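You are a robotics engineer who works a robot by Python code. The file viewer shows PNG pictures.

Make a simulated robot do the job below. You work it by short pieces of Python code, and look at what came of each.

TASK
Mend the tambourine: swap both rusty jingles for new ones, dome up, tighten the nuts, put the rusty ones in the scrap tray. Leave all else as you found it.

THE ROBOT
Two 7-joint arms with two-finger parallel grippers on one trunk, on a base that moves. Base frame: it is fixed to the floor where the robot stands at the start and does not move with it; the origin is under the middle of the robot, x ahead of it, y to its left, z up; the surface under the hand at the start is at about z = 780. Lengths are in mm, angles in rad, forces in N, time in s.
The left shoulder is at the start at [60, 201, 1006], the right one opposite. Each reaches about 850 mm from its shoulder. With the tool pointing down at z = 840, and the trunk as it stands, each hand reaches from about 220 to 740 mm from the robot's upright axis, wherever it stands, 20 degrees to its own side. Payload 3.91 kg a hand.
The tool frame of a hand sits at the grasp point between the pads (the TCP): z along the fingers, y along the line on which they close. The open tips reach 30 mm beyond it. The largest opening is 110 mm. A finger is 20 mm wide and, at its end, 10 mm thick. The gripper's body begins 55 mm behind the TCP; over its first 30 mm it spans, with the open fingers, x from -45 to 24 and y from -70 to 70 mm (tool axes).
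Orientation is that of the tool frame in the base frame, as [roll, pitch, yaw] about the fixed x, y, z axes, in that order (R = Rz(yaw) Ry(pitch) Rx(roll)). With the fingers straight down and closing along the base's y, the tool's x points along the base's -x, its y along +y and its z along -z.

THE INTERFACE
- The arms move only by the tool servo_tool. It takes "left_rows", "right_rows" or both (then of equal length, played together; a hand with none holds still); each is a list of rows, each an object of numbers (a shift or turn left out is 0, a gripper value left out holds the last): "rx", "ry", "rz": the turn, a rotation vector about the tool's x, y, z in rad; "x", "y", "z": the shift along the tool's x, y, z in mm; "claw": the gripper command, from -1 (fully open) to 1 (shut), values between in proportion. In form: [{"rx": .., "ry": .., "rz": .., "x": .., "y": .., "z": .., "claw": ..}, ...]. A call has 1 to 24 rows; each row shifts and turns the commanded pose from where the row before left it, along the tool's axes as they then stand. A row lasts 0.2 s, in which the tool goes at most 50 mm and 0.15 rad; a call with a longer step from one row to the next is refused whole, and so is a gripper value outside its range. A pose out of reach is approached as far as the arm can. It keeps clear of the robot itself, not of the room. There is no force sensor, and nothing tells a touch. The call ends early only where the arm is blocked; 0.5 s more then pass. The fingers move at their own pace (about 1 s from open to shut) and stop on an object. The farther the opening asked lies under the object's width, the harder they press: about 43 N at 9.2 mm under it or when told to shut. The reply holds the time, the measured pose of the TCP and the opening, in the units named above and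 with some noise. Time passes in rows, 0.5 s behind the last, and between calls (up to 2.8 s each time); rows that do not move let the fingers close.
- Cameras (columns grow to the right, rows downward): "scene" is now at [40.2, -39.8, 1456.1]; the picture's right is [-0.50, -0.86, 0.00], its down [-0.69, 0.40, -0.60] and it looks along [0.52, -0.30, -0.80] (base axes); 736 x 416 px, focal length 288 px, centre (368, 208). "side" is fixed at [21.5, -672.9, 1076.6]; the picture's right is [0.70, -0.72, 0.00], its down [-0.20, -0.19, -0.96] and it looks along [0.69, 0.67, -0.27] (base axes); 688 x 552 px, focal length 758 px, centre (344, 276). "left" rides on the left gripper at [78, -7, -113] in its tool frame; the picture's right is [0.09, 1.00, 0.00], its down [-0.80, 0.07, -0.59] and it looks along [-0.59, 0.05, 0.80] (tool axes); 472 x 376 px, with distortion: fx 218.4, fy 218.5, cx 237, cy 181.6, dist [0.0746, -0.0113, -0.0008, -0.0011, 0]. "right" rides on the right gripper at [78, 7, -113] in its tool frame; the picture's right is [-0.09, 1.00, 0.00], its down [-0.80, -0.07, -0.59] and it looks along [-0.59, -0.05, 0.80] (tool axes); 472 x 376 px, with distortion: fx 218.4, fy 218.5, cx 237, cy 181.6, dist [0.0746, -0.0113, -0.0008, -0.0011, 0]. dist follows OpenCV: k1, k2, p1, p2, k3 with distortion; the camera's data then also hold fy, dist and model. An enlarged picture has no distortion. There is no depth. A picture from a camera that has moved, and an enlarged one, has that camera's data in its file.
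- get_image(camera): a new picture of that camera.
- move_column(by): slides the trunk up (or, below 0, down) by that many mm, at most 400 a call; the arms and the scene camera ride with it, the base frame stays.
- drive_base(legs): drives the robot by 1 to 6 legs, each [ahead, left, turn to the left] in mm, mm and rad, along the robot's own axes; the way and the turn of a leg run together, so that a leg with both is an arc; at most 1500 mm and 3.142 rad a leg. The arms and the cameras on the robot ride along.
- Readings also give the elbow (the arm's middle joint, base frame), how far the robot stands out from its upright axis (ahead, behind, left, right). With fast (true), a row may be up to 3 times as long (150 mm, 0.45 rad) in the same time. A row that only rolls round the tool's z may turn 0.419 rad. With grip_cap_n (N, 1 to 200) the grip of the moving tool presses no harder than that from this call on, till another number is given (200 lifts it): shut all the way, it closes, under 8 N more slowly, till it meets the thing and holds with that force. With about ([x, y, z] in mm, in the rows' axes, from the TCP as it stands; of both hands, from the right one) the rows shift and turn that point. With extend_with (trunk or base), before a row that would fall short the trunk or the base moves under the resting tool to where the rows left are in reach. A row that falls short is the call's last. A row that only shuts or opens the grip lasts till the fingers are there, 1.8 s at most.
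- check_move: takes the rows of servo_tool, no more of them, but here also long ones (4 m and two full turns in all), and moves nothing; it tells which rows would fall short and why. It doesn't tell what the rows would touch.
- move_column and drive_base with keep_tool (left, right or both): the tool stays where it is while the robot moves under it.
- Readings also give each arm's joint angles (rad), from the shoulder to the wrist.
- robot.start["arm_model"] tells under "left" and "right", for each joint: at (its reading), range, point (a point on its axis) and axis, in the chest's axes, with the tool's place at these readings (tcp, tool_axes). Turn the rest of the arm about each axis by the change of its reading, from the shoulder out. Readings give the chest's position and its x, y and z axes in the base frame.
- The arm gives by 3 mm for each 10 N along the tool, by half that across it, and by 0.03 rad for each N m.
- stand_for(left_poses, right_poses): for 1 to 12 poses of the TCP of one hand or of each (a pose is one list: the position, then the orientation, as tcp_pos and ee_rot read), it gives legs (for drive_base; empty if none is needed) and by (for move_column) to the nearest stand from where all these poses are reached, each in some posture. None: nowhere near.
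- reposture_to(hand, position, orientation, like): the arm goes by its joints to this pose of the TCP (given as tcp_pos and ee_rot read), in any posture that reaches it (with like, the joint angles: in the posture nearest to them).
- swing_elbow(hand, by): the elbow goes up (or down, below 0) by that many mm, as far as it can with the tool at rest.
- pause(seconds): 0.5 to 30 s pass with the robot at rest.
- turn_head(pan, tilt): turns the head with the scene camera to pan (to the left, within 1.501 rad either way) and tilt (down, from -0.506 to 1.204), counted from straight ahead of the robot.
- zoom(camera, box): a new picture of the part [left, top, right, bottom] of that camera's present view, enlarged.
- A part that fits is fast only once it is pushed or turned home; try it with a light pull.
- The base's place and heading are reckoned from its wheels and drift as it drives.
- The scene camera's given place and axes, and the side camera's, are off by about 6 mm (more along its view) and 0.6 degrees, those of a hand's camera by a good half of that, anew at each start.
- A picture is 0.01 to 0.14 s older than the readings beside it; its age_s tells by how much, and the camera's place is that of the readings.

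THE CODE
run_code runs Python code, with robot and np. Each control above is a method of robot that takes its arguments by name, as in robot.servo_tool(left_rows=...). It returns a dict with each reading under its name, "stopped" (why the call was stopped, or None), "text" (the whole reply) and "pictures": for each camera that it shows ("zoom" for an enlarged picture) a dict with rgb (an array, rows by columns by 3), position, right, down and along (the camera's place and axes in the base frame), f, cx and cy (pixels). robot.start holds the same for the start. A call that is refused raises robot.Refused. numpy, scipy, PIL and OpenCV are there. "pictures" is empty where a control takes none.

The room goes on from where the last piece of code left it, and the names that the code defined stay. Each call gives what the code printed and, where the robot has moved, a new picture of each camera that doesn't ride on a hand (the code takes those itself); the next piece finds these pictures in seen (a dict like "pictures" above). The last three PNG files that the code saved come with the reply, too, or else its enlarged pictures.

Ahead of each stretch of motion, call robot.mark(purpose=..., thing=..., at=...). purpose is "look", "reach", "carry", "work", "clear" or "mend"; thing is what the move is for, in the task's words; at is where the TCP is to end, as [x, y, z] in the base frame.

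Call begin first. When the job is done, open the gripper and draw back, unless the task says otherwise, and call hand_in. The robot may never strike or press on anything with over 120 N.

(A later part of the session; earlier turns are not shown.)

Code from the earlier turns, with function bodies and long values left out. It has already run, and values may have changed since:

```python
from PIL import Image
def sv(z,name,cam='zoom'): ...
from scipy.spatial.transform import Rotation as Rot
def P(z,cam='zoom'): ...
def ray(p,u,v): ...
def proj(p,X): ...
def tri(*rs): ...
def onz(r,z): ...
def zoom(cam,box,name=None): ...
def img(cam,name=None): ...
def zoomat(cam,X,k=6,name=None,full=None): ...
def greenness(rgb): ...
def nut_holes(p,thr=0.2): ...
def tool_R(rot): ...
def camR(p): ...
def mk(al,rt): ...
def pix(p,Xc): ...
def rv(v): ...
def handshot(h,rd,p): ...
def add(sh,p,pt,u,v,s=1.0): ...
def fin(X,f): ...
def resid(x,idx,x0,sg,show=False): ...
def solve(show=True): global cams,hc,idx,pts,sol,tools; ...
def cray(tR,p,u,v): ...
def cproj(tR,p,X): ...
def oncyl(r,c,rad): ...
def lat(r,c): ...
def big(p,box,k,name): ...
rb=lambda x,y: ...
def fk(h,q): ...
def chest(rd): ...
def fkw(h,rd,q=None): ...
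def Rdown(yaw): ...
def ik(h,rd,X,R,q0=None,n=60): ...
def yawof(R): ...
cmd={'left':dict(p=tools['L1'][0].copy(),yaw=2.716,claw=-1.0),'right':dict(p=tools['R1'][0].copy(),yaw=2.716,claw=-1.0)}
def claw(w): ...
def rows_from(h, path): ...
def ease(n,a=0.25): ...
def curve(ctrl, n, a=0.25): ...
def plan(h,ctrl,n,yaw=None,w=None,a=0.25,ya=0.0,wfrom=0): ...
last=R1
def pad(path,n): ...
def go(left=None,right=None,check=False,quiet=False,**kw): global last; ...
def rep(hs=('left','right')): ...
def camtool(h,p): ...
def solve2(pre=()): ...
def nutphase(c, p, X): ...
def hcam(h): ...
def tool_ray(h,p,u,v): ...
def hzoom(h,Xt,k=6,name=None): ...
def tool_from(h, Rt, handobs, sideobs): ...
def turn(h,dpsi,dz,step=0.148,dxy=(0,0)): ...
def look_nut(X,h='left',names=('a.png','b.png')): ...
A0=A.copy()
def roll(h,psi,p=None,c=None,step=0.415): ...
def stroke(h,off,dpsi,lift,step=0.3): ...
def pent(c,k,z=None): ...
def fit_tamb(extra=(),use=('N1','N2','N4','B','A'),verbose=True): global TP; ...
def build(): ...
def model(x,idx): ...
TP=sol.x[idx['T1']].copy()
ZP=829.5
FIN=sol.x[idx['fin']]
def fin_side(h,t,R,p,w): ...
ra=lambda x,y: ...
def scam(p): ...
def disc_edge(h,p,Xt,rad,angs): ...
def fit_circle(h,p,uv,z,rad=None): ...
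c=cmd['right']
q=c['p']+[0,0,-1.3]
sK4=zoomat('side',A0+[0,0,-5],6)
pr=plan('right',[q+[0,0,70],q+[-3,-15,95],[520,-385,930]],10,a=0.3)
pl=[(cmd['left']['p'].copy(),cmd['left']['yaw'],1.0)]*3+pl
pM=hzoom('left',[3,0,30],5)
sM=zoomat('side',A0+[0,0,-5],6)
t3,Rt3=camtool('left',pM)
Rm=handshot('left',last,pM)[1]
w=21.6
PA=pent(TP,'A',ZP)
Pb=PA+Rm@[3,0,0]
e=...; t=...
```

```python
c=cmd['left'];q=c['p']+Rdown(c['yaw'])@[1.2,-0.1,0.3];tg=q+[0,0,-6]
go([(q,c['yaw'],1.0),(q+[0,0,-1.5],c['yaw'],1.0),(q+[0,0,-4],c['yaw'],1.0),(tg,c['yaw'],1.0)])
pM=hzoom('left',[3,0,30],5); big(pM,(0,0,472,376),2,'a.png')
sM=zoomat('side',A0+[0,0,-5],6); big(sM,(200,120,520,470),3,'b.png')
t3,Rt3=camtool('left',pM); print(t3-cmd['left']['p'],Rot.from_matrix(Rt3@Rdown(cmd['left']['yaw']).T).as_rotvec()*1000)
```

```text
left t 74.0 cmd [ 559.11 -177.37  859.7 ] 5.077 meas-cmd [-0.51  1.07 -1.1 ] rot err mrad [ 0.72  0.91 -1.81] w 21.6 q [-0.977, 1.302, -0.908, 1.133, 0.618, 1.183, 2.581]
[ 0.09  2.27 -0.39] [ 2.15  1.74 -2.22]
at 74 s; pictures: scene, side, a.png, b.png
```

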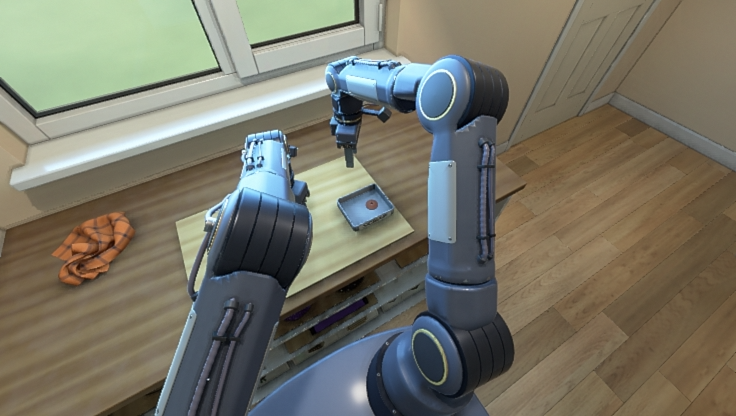

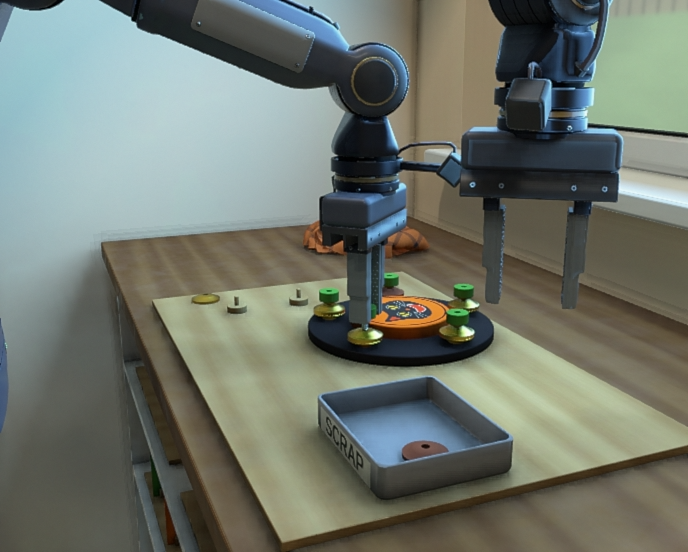

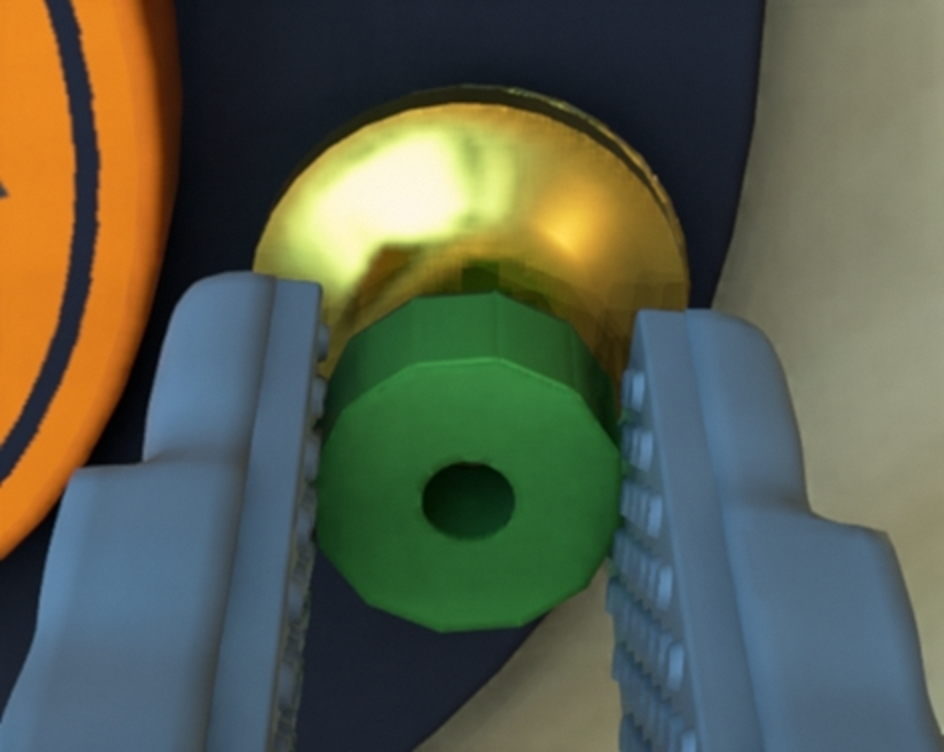

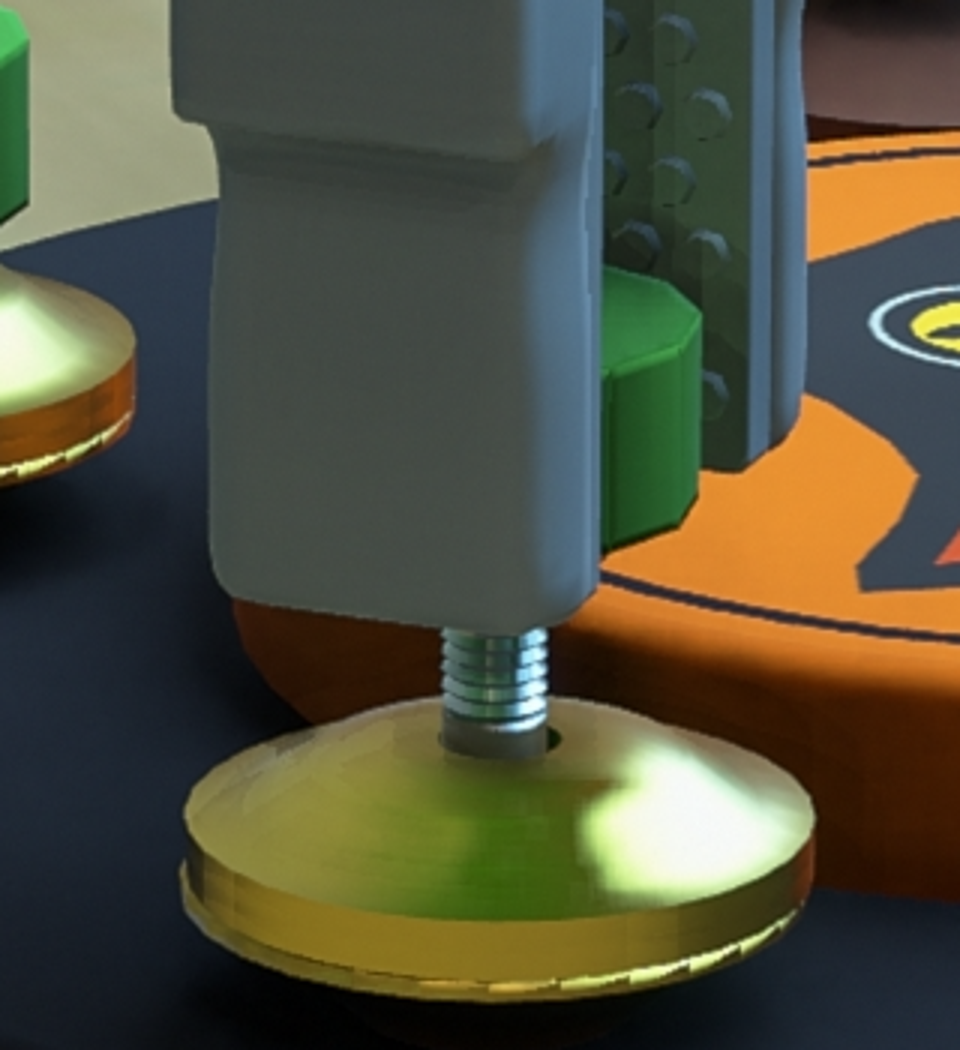

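```python
c=cmd['left']
go(plan('left',[c['p']+[0,0,-5]],3,a=0))
pM=hzoom('left',[3,0,30],5); big(pM,(0,0,472,376),2,'a.png')
sM=zoomat('side',A0+[0,0,-5],6); big(sM,(200,120,520,470),3,'b.png')
t3,Rt3=camtool('left',pM); print(t3-cmd['left']['p'],Rot.from_matrix(Rt3@Rdown(cmd['left']['yaw']).T).as_rotvec()*1000)
```

```text
left t 75.0 cmd [ 559.11 -177.37  854.7 ] 5.077 meas-cmd [ 0.59  1.47 -1.1 ] rot err mrad [ 0.72  0.91 -1.81] w 21.6 q [-0.974, 1.309, -0.904, 1.134, 0.62, 1.173, 2.58]
[-0.56  1.22 -0.7 ] [ 1.71  2.22 -2.31]
at 75 s; pictures: scene, side, a.png, b.png
```

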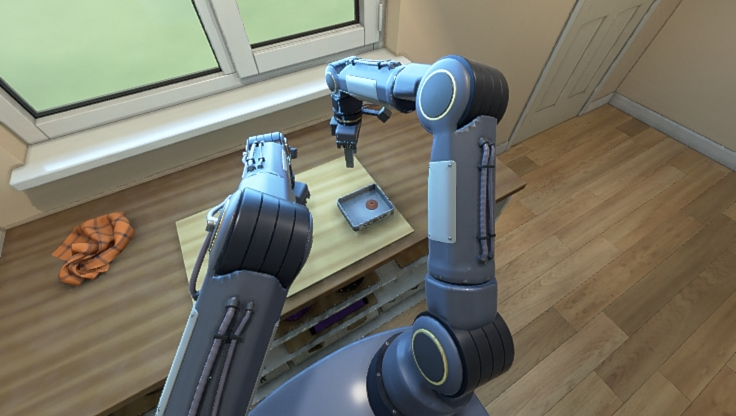

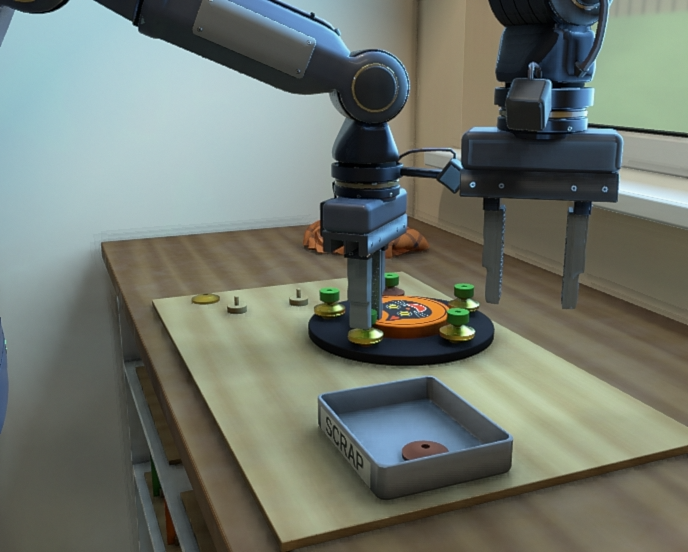

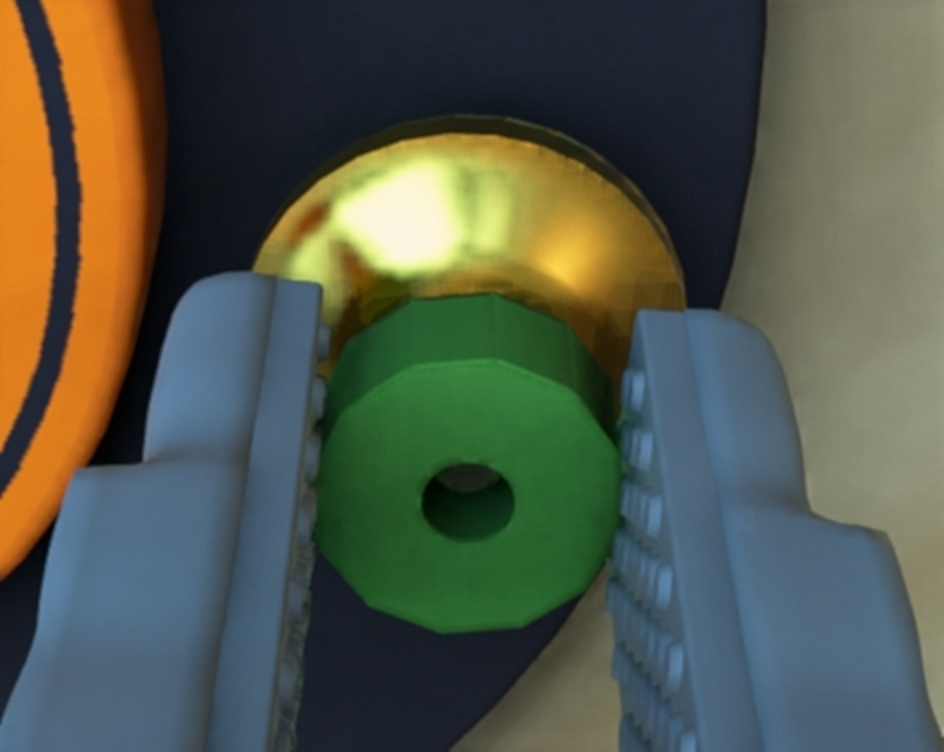

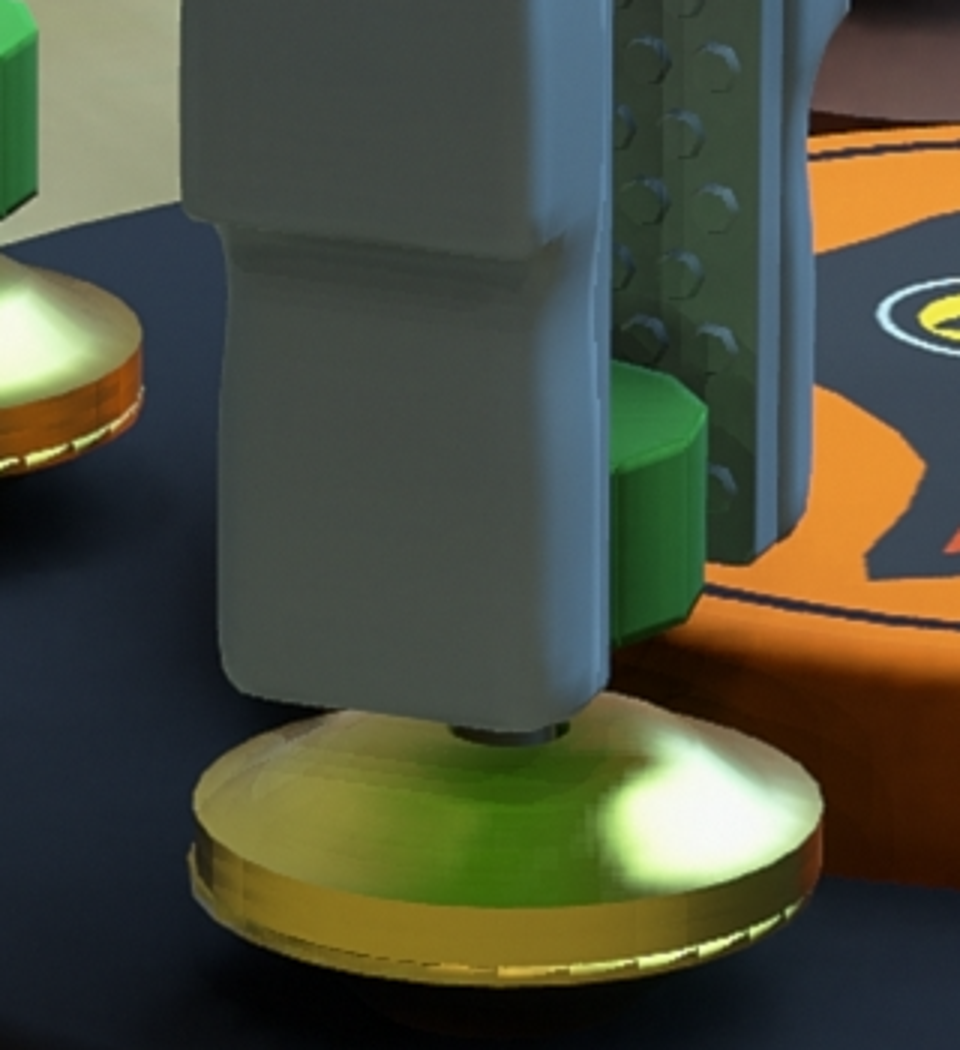

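```python
robot.mark(purpose='work',thing='nut on the near post',at=[float(PA[0]),float(PA[1]),850.])
c=cmd['left'];q=c['p']+[0,0,-3.2]
go([(c['p']+[0,0,-1.6],c['yaw'],1.0),(q,c['yaw'],1.0)]+roll('left',c['yaw']-2*np.pi,q,1.0,0.3))
pB1,sB1=look_nut(A0); big(sB1,(235,240,485,490),4,'c.png')
```

```text
left t 80.1 cmd [ 559.11 -177.37  851.5 ] -1.206 meas-cmd [0.39 0.87 0.2 ] rot err mrad [-1.27  3.36 -3.81] w 20.5 q [-0.367, 1.15, 0.363, 1.138, -0.681, 1.187, -3.012]
hand [ 234.7  208.5 1506. ] [-0.68 -0.16 18.4 ]
side [[515.9, 39.5, 127.0], [152.7, 130.4, 193.0], [434.8, 244.9, 65.0]]
cam-cmd [0.63 0.68 0.26] [-2.62  4.19 -3.85]
at 80 s; pictures: scene, side, a.png, b.png, c.png
```

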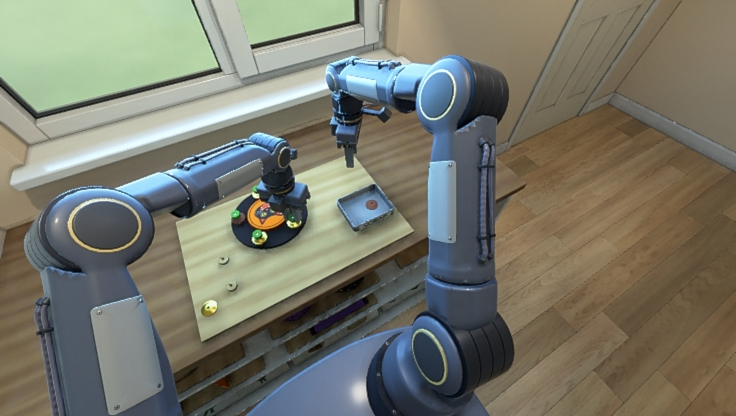

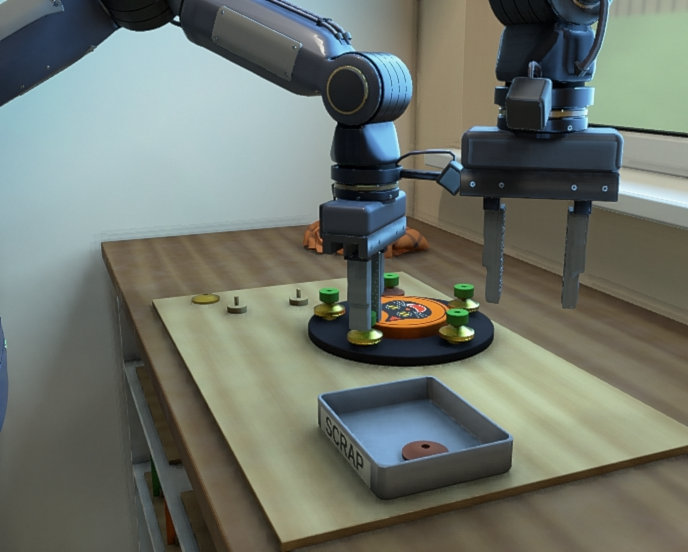

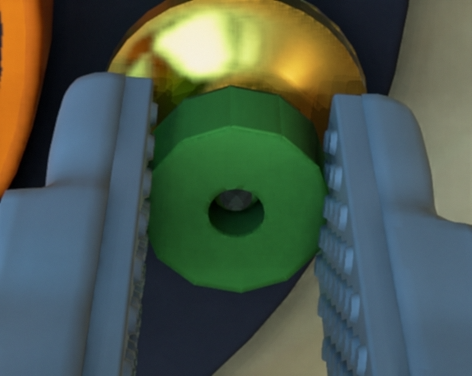

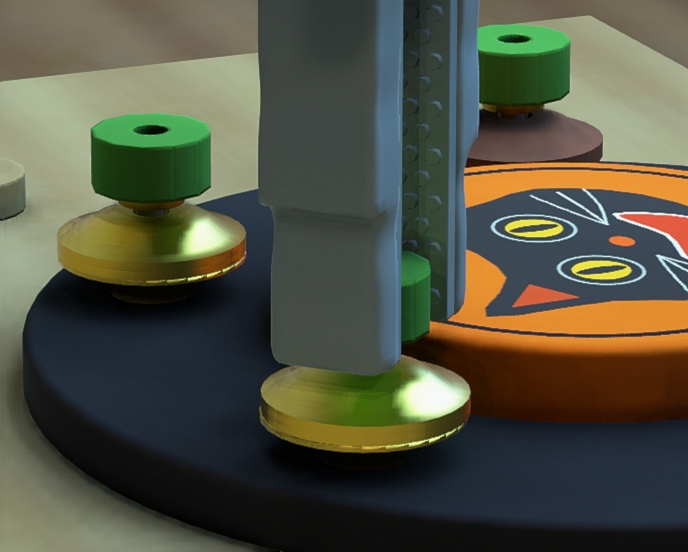

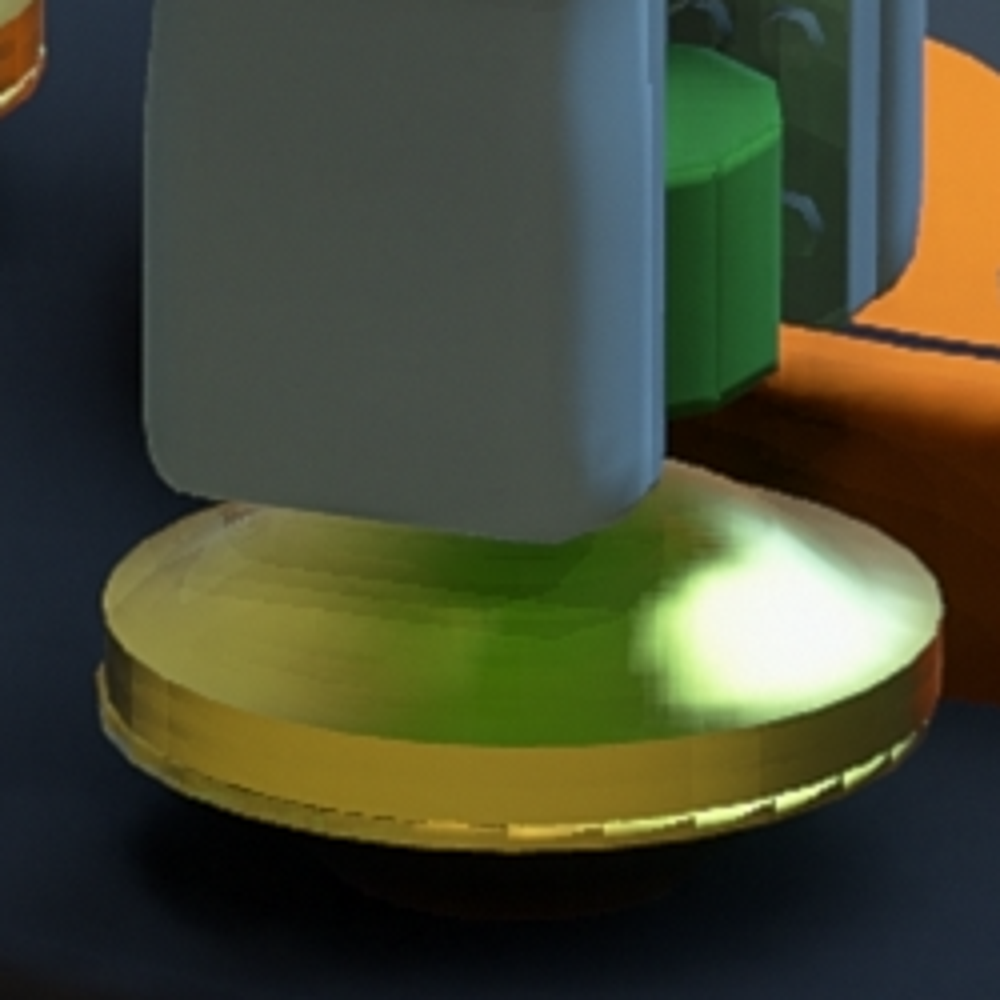

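```python
c=cmd['left'];q=c['p'].copy()
go([(q,c['yaw'],claw(32))]+roll('left',c['yaw']+2*np.pi,q,claw(32)))
pB2,sB2=look_nut(A0); big(sB2,(235,240,485,490),4,'c.png')
print(nutphase(hc['left'],pB2,onz(tool_ray('left',pB2,*nut_holes(pB2)[0][:2]),18.4)))
```

```text
left t 84.3 cmd [ 559.11 -177.37  851.5 ] 5.077 meas-cmd [ 0.59  0.47 -1.9 ] rot err mrad [0.94 3.14 5.19] w 31.5 q [-0.97, 1.314, -0.899, 1.134, 0.621, 1.168, 2.585]
hand [ 235.6  217.6 1636. ] [-1.92  0.06 18.4 ]
side [[515.9, 39.1, 128.0], [152.4, 130.1, 179.0]]
cam-cmd [-0.04  1.3  -1.16] [1.06 4.8  4.7 ]
(array([11.38, -0.46,  0.25]), np.float64(0.13647716150605196), 'flat normal deg', np.float64(5.8282235215576925))
at 84 s; pictures: scene, side, a.png, b.png, c.png
```

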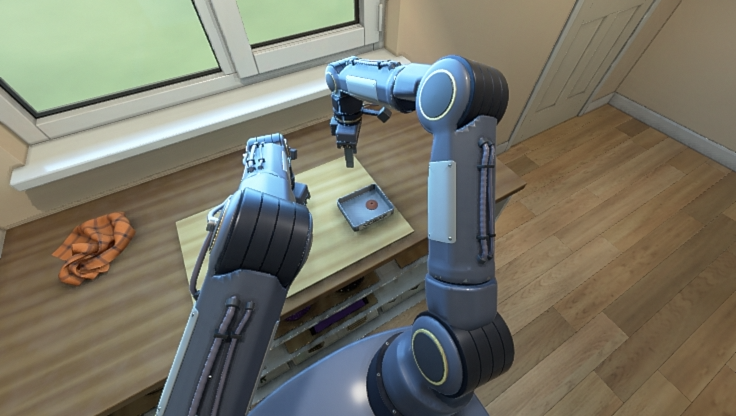

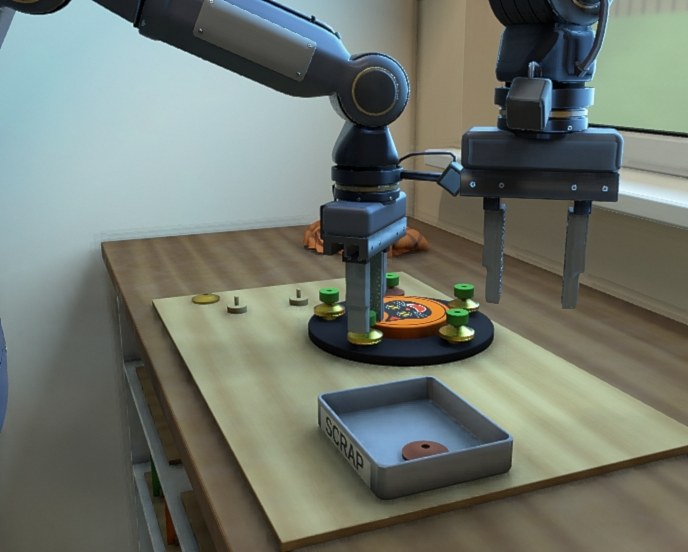

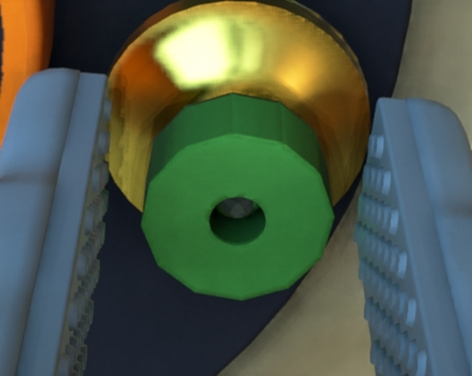

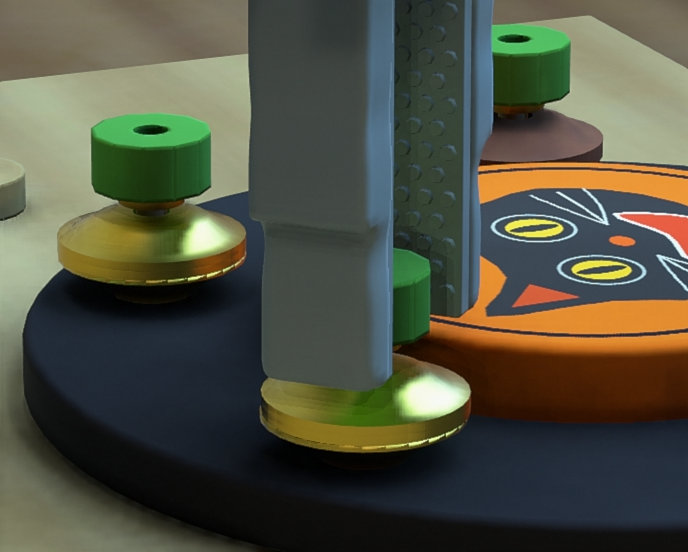

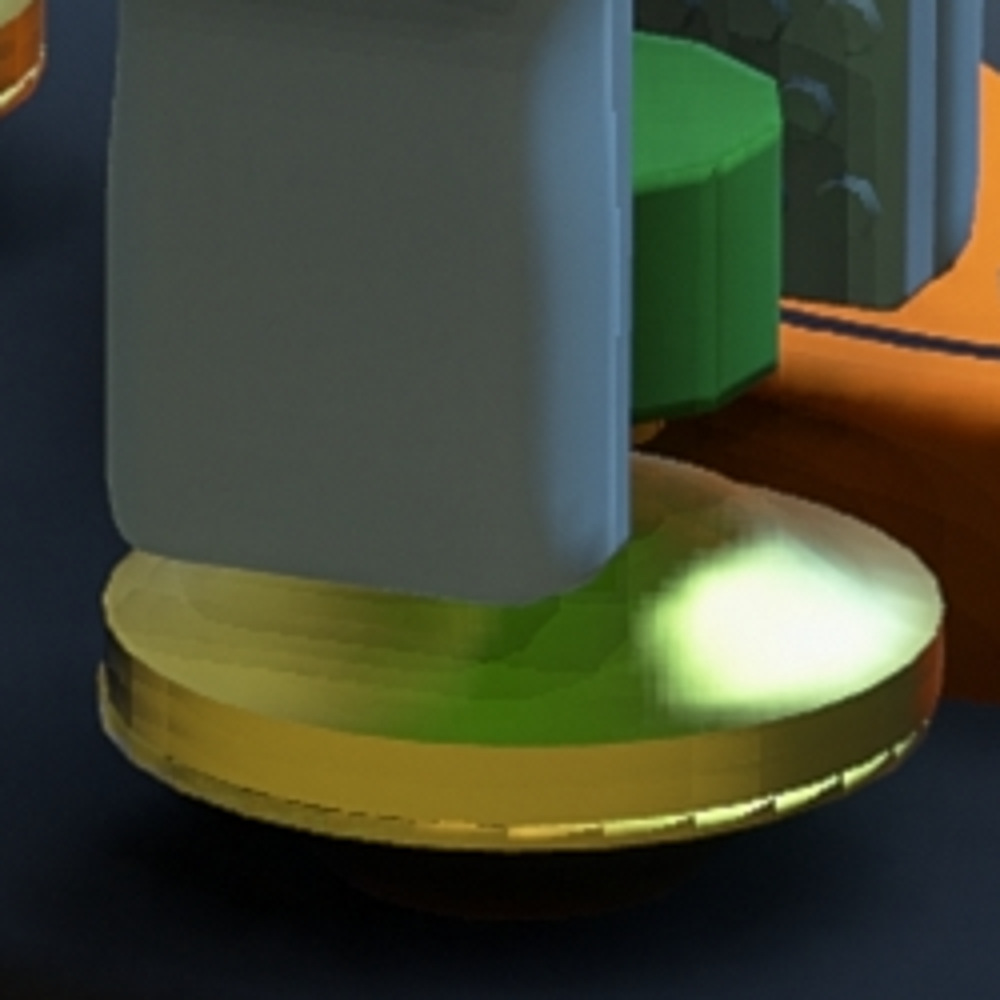

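```python
def stroke2(h,off,dyaw,psi_end,lift,step=0.3):
    c=cmd[h];q=c['p']+Rdown(c['yaw'])@np.array(off,float);n=max(1,int(np.ceil(abs(dyaw)/0.148)));y=c['yaw']+dyaw
    path=[(c['p']+(q-c['p'])*(i+1)/n,c['yaw']+dyaw*(i+1)/n,c['claw']) for i in range(n)]+[(q,y,1.0),(q+[0,0,lift],y,1.0)]
    m=int(np.ceil(abs(psi_end-y)/step));return path+[(q+[0,0,lift],y+(psi_end-y)*(i+1)/m,1.0) for i in range(m)]
path=stroke2('left',[-0.9,0,-0.8],0.25,-1.19,-1.2,step=0.33);print(len(path))
go(path)
pB3,sB3=look_nut(A0); big(sB3,(235,240,485,490),4,'c.png')
```

```text
24
left t 90.3 cmd [ 558.79 -176.53  851.1 ] -1.19 meas-cmd [ 0.91  0.93 -1.6 ] rot err mrad [ 4.68 -0.91  2.99] w 20.4 q [-0.361, 1.154, 0.38, 1.138, -0.703, 1.194, -2.978]
hand [ 234.5  214.5 1641. ] [-1.58 -0.11 18.4 ]
side [[520.1, 39.4, 135.0], [154.6, 129.4, 190.0], [432.8, 254.4, 59.0]]
cam-cmd [ 0.1   0.43 -2.11] [ 2.7  -0.11  0.49]
at 90 s; pictures: scene, side, a.png, b.png, c.png
```

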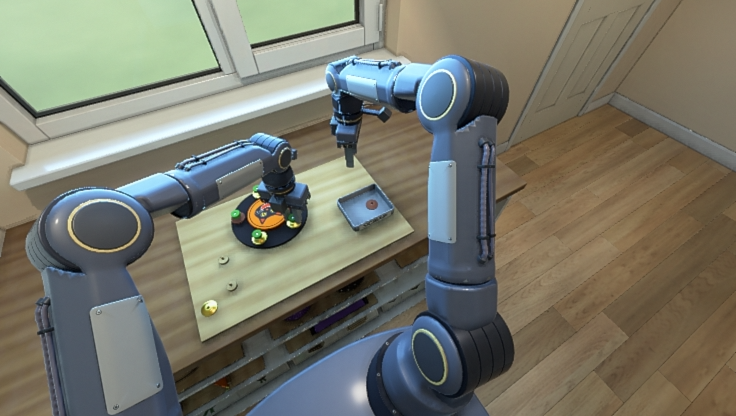

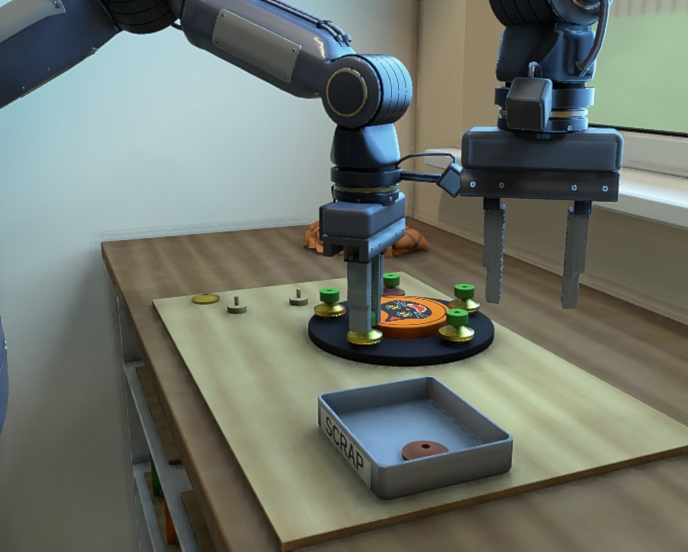

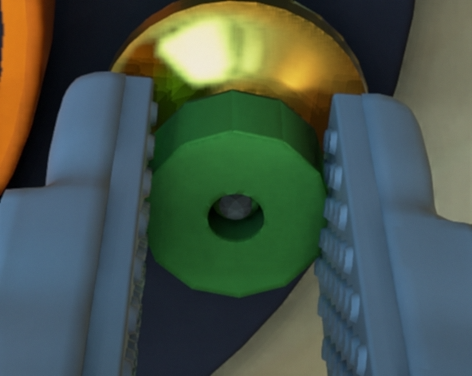

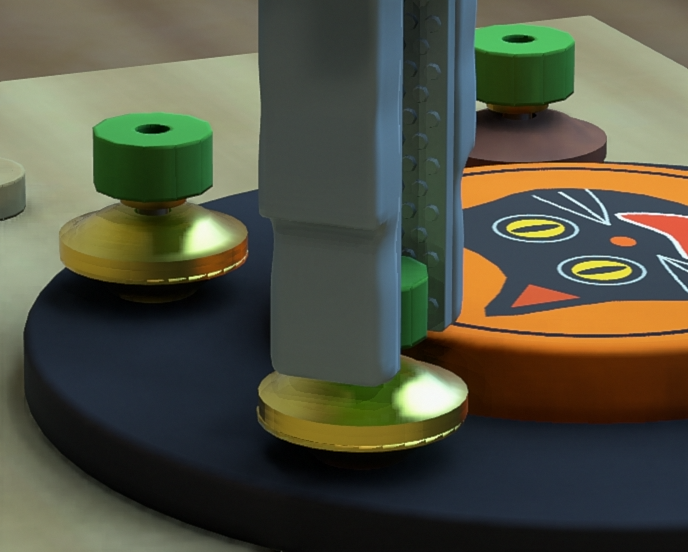

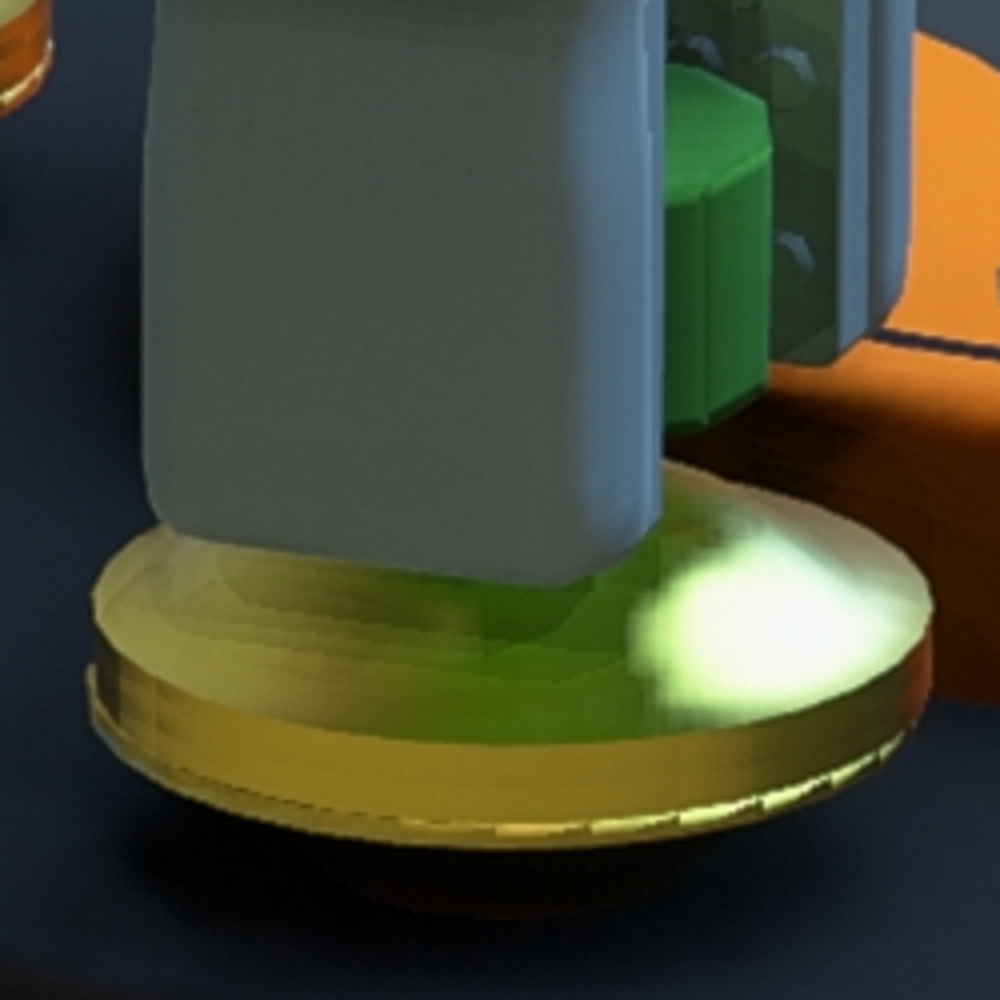

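```python
c=cmd['left'];q=c['p'].copy()
go([(q,c['yaw'],claw(32))]+roll('left',c['yaw']+np.radians(285),q,claw(32)))
pB4,sB4=look_nut(A0); big(sB4,(235,240,485,490),4,'c.png')
```

```text
left t 93.8 cmd [ 558.79 -176.53  851.1 ] 3.784 meas-cmd [ 0.81  1.13 -2.1 ] rot err mrad [2.27 2.96 4.  ] w 31.4 q [-0.874, 1.222, -0.651, 1.138, 0.349, 1.1, 1.433]
hand [ 248.   212.9 1966. ] [-1.14  1.47 18.4 ]
side [[153.8, 129.6, 171.0], [361.0, 271.8, 261.0]]
cam-cmd [-0.29  1.35 -1.72] [4.73 2.85 4.12]
at 94 s; pictures: scene, side, a.png, b.png, c.png
```

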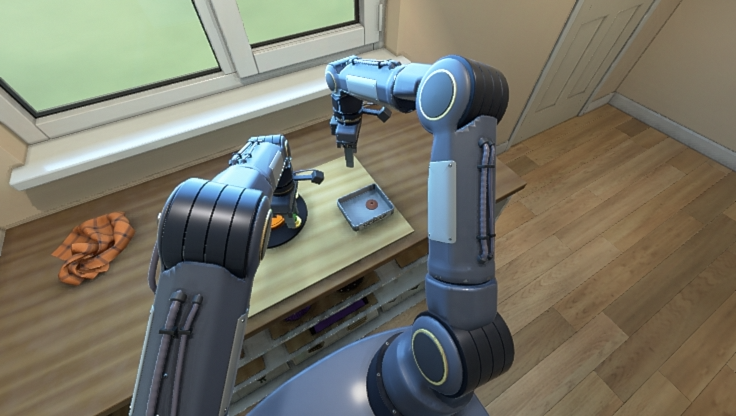

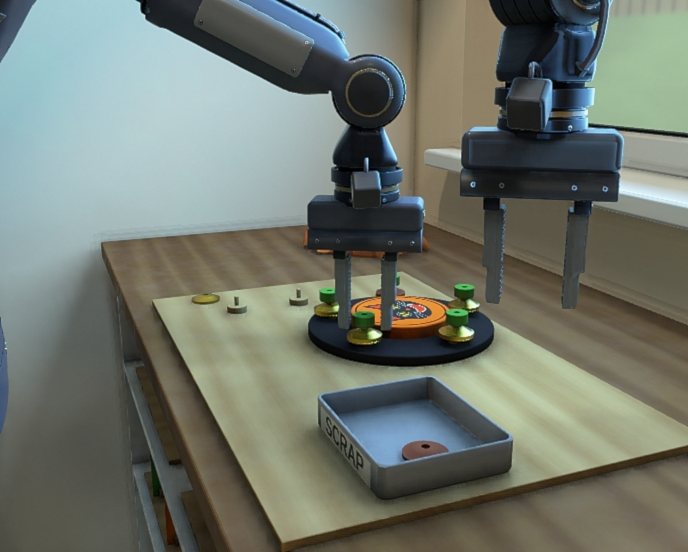

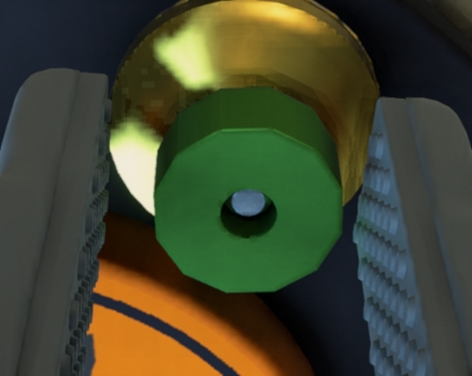

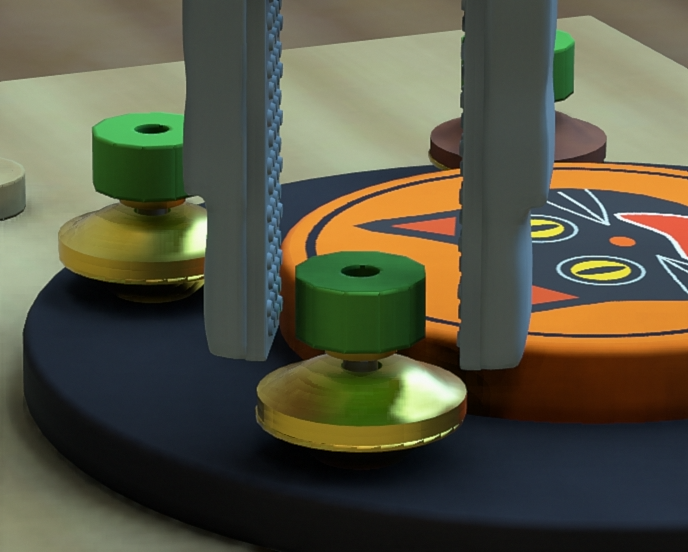

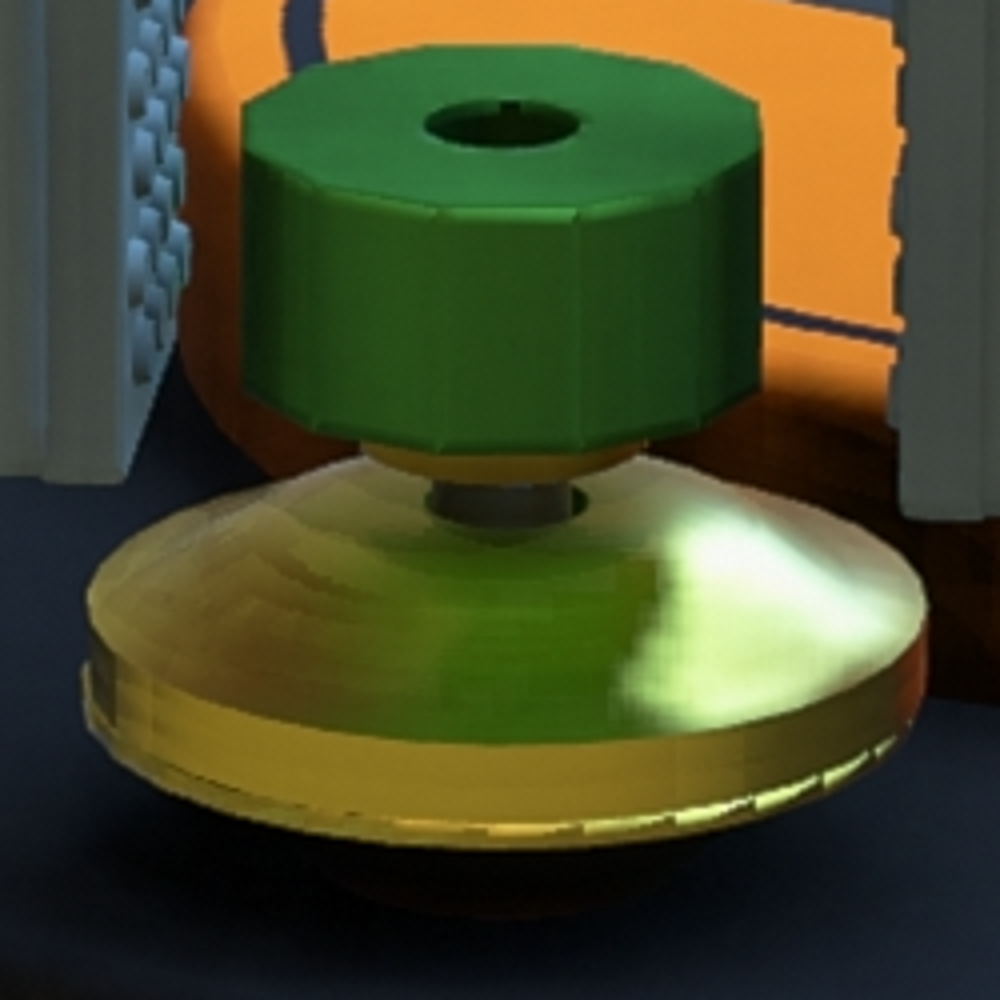

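```python
path=stroke2('left',[-0.5,1.4,-0.6],0,-1.19,-0.8,step=0.3);print(len(path))
go(path)
pB5,sB5=look_nut(A0); big(sB5,(235,240,485,490),4,'c.png')
```

```text
20
left t 99.1 cmd [ 558.36 -175.11  850.9 ] -1.19 meas-cmd [-0.16  0.41 -0.8 ] rot err mrad [ 4.86  1.3  -3.  ] w 21.4 q [-0.36, 1.152, 0.379, 1.145, -0.7, 1.192, -2.983]
hand [ 235.6  203.5 1716. ] [ 0.01 -0.12 18.4 ]
side [[522.9, 38.2, 123.0], [156.3, 125.9, 182.0], [414.2, 226.4, 52.0]]
cam-cmd [-0.5   1.8  -0.29] [ 4.99  1.62 -3.21]
at 99 s; pictures: scene, side, a.png, b.png, c.png
```

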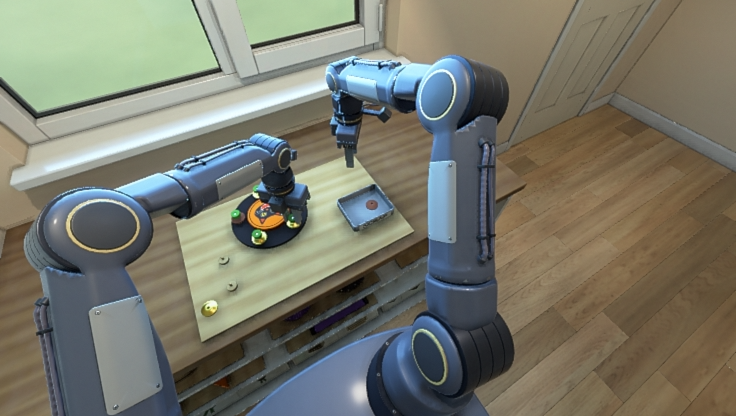

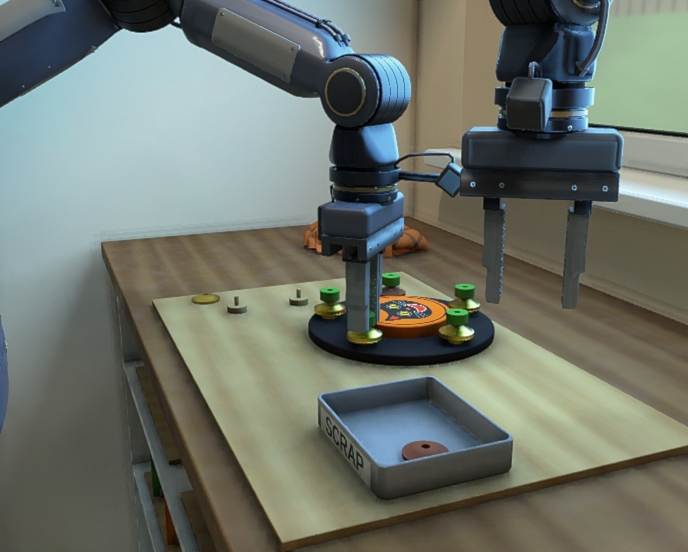

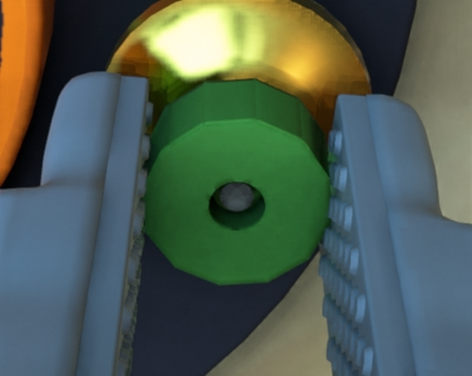

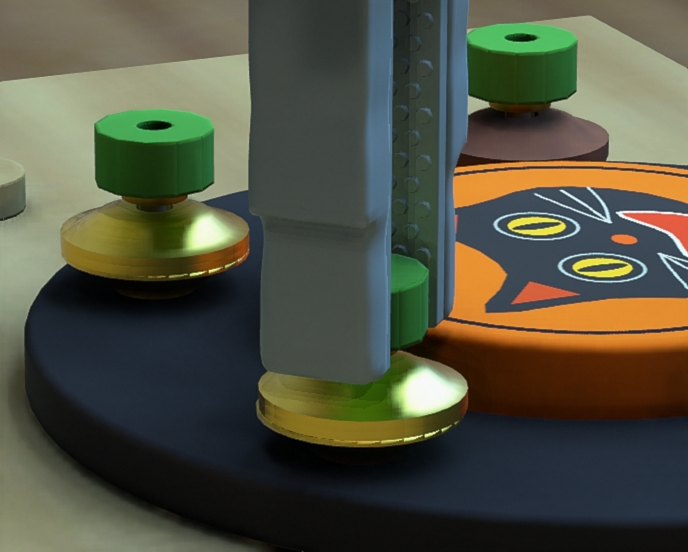

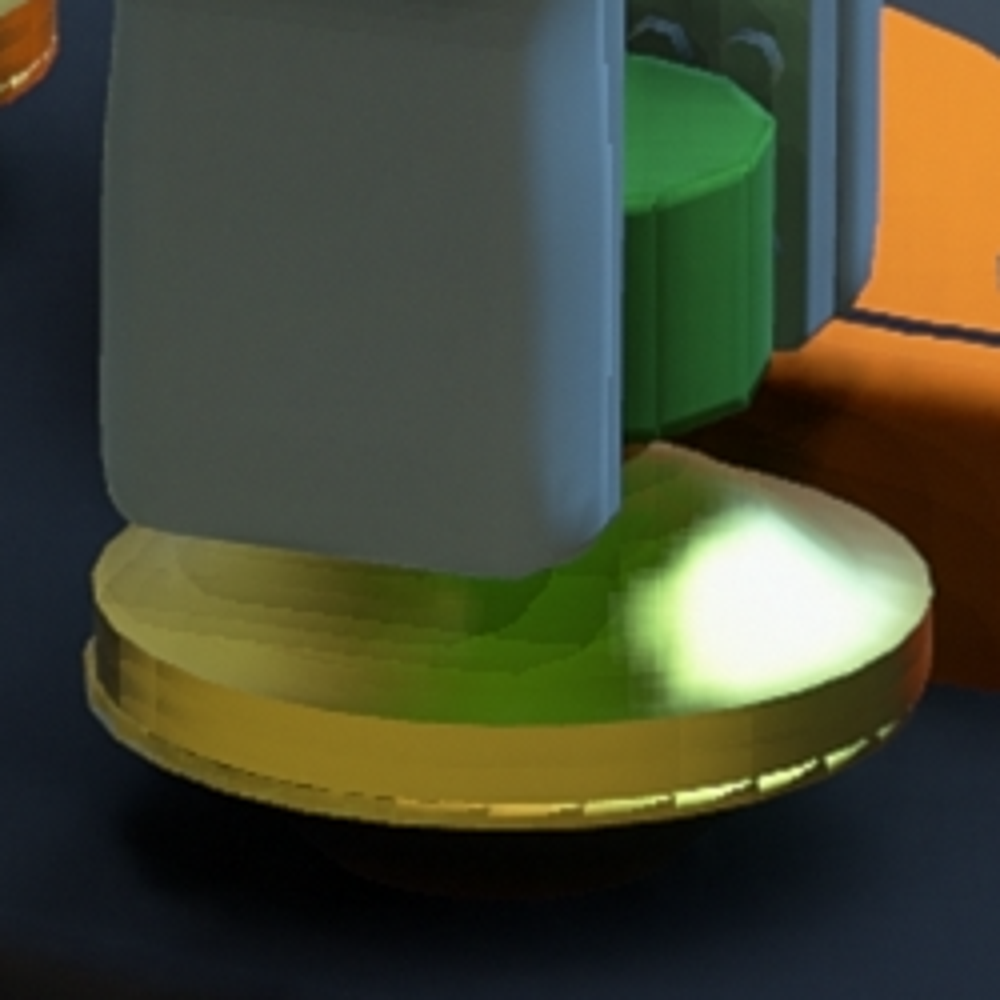

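```python
c=cmd['left'];q=c['p']+[0,0,-0.8]
go([(q,c['yaw'],1.0),(q,c['yaw'],claw(32))]+roll('left',c['yaw']+np.radians(210),q,claw(32)))
pB6,sB6=look_nut(A0); big(sB6,(235,240,485,490),4,'c.png')
```

```text
left t 102.4 cmd [ 558.36 -175.11  850.1 ] 2.475 meas-cmd [ 0.84  0.11 -0.6 ] rot err mrad [ 3.27 -0.02  7.81] w 31.4 q [-0.744, 1.15, -0.37, 1.145, 0.044, 1.065, 0.295]
hand [ 234.5  201.3 2141. ] [ 0.31 -0.28 18.4 ]
side [[521.8, 39.4, 130.0], [155.5, 129.4, 157.0], [309.1, 217.0, 57.0]]
cam-cmd [ 0.33  1.83 -1.44] [ 4.11 -0.45  7.06]
at 102 s; pictures: scene, side, a.png, b.png, c.png
```

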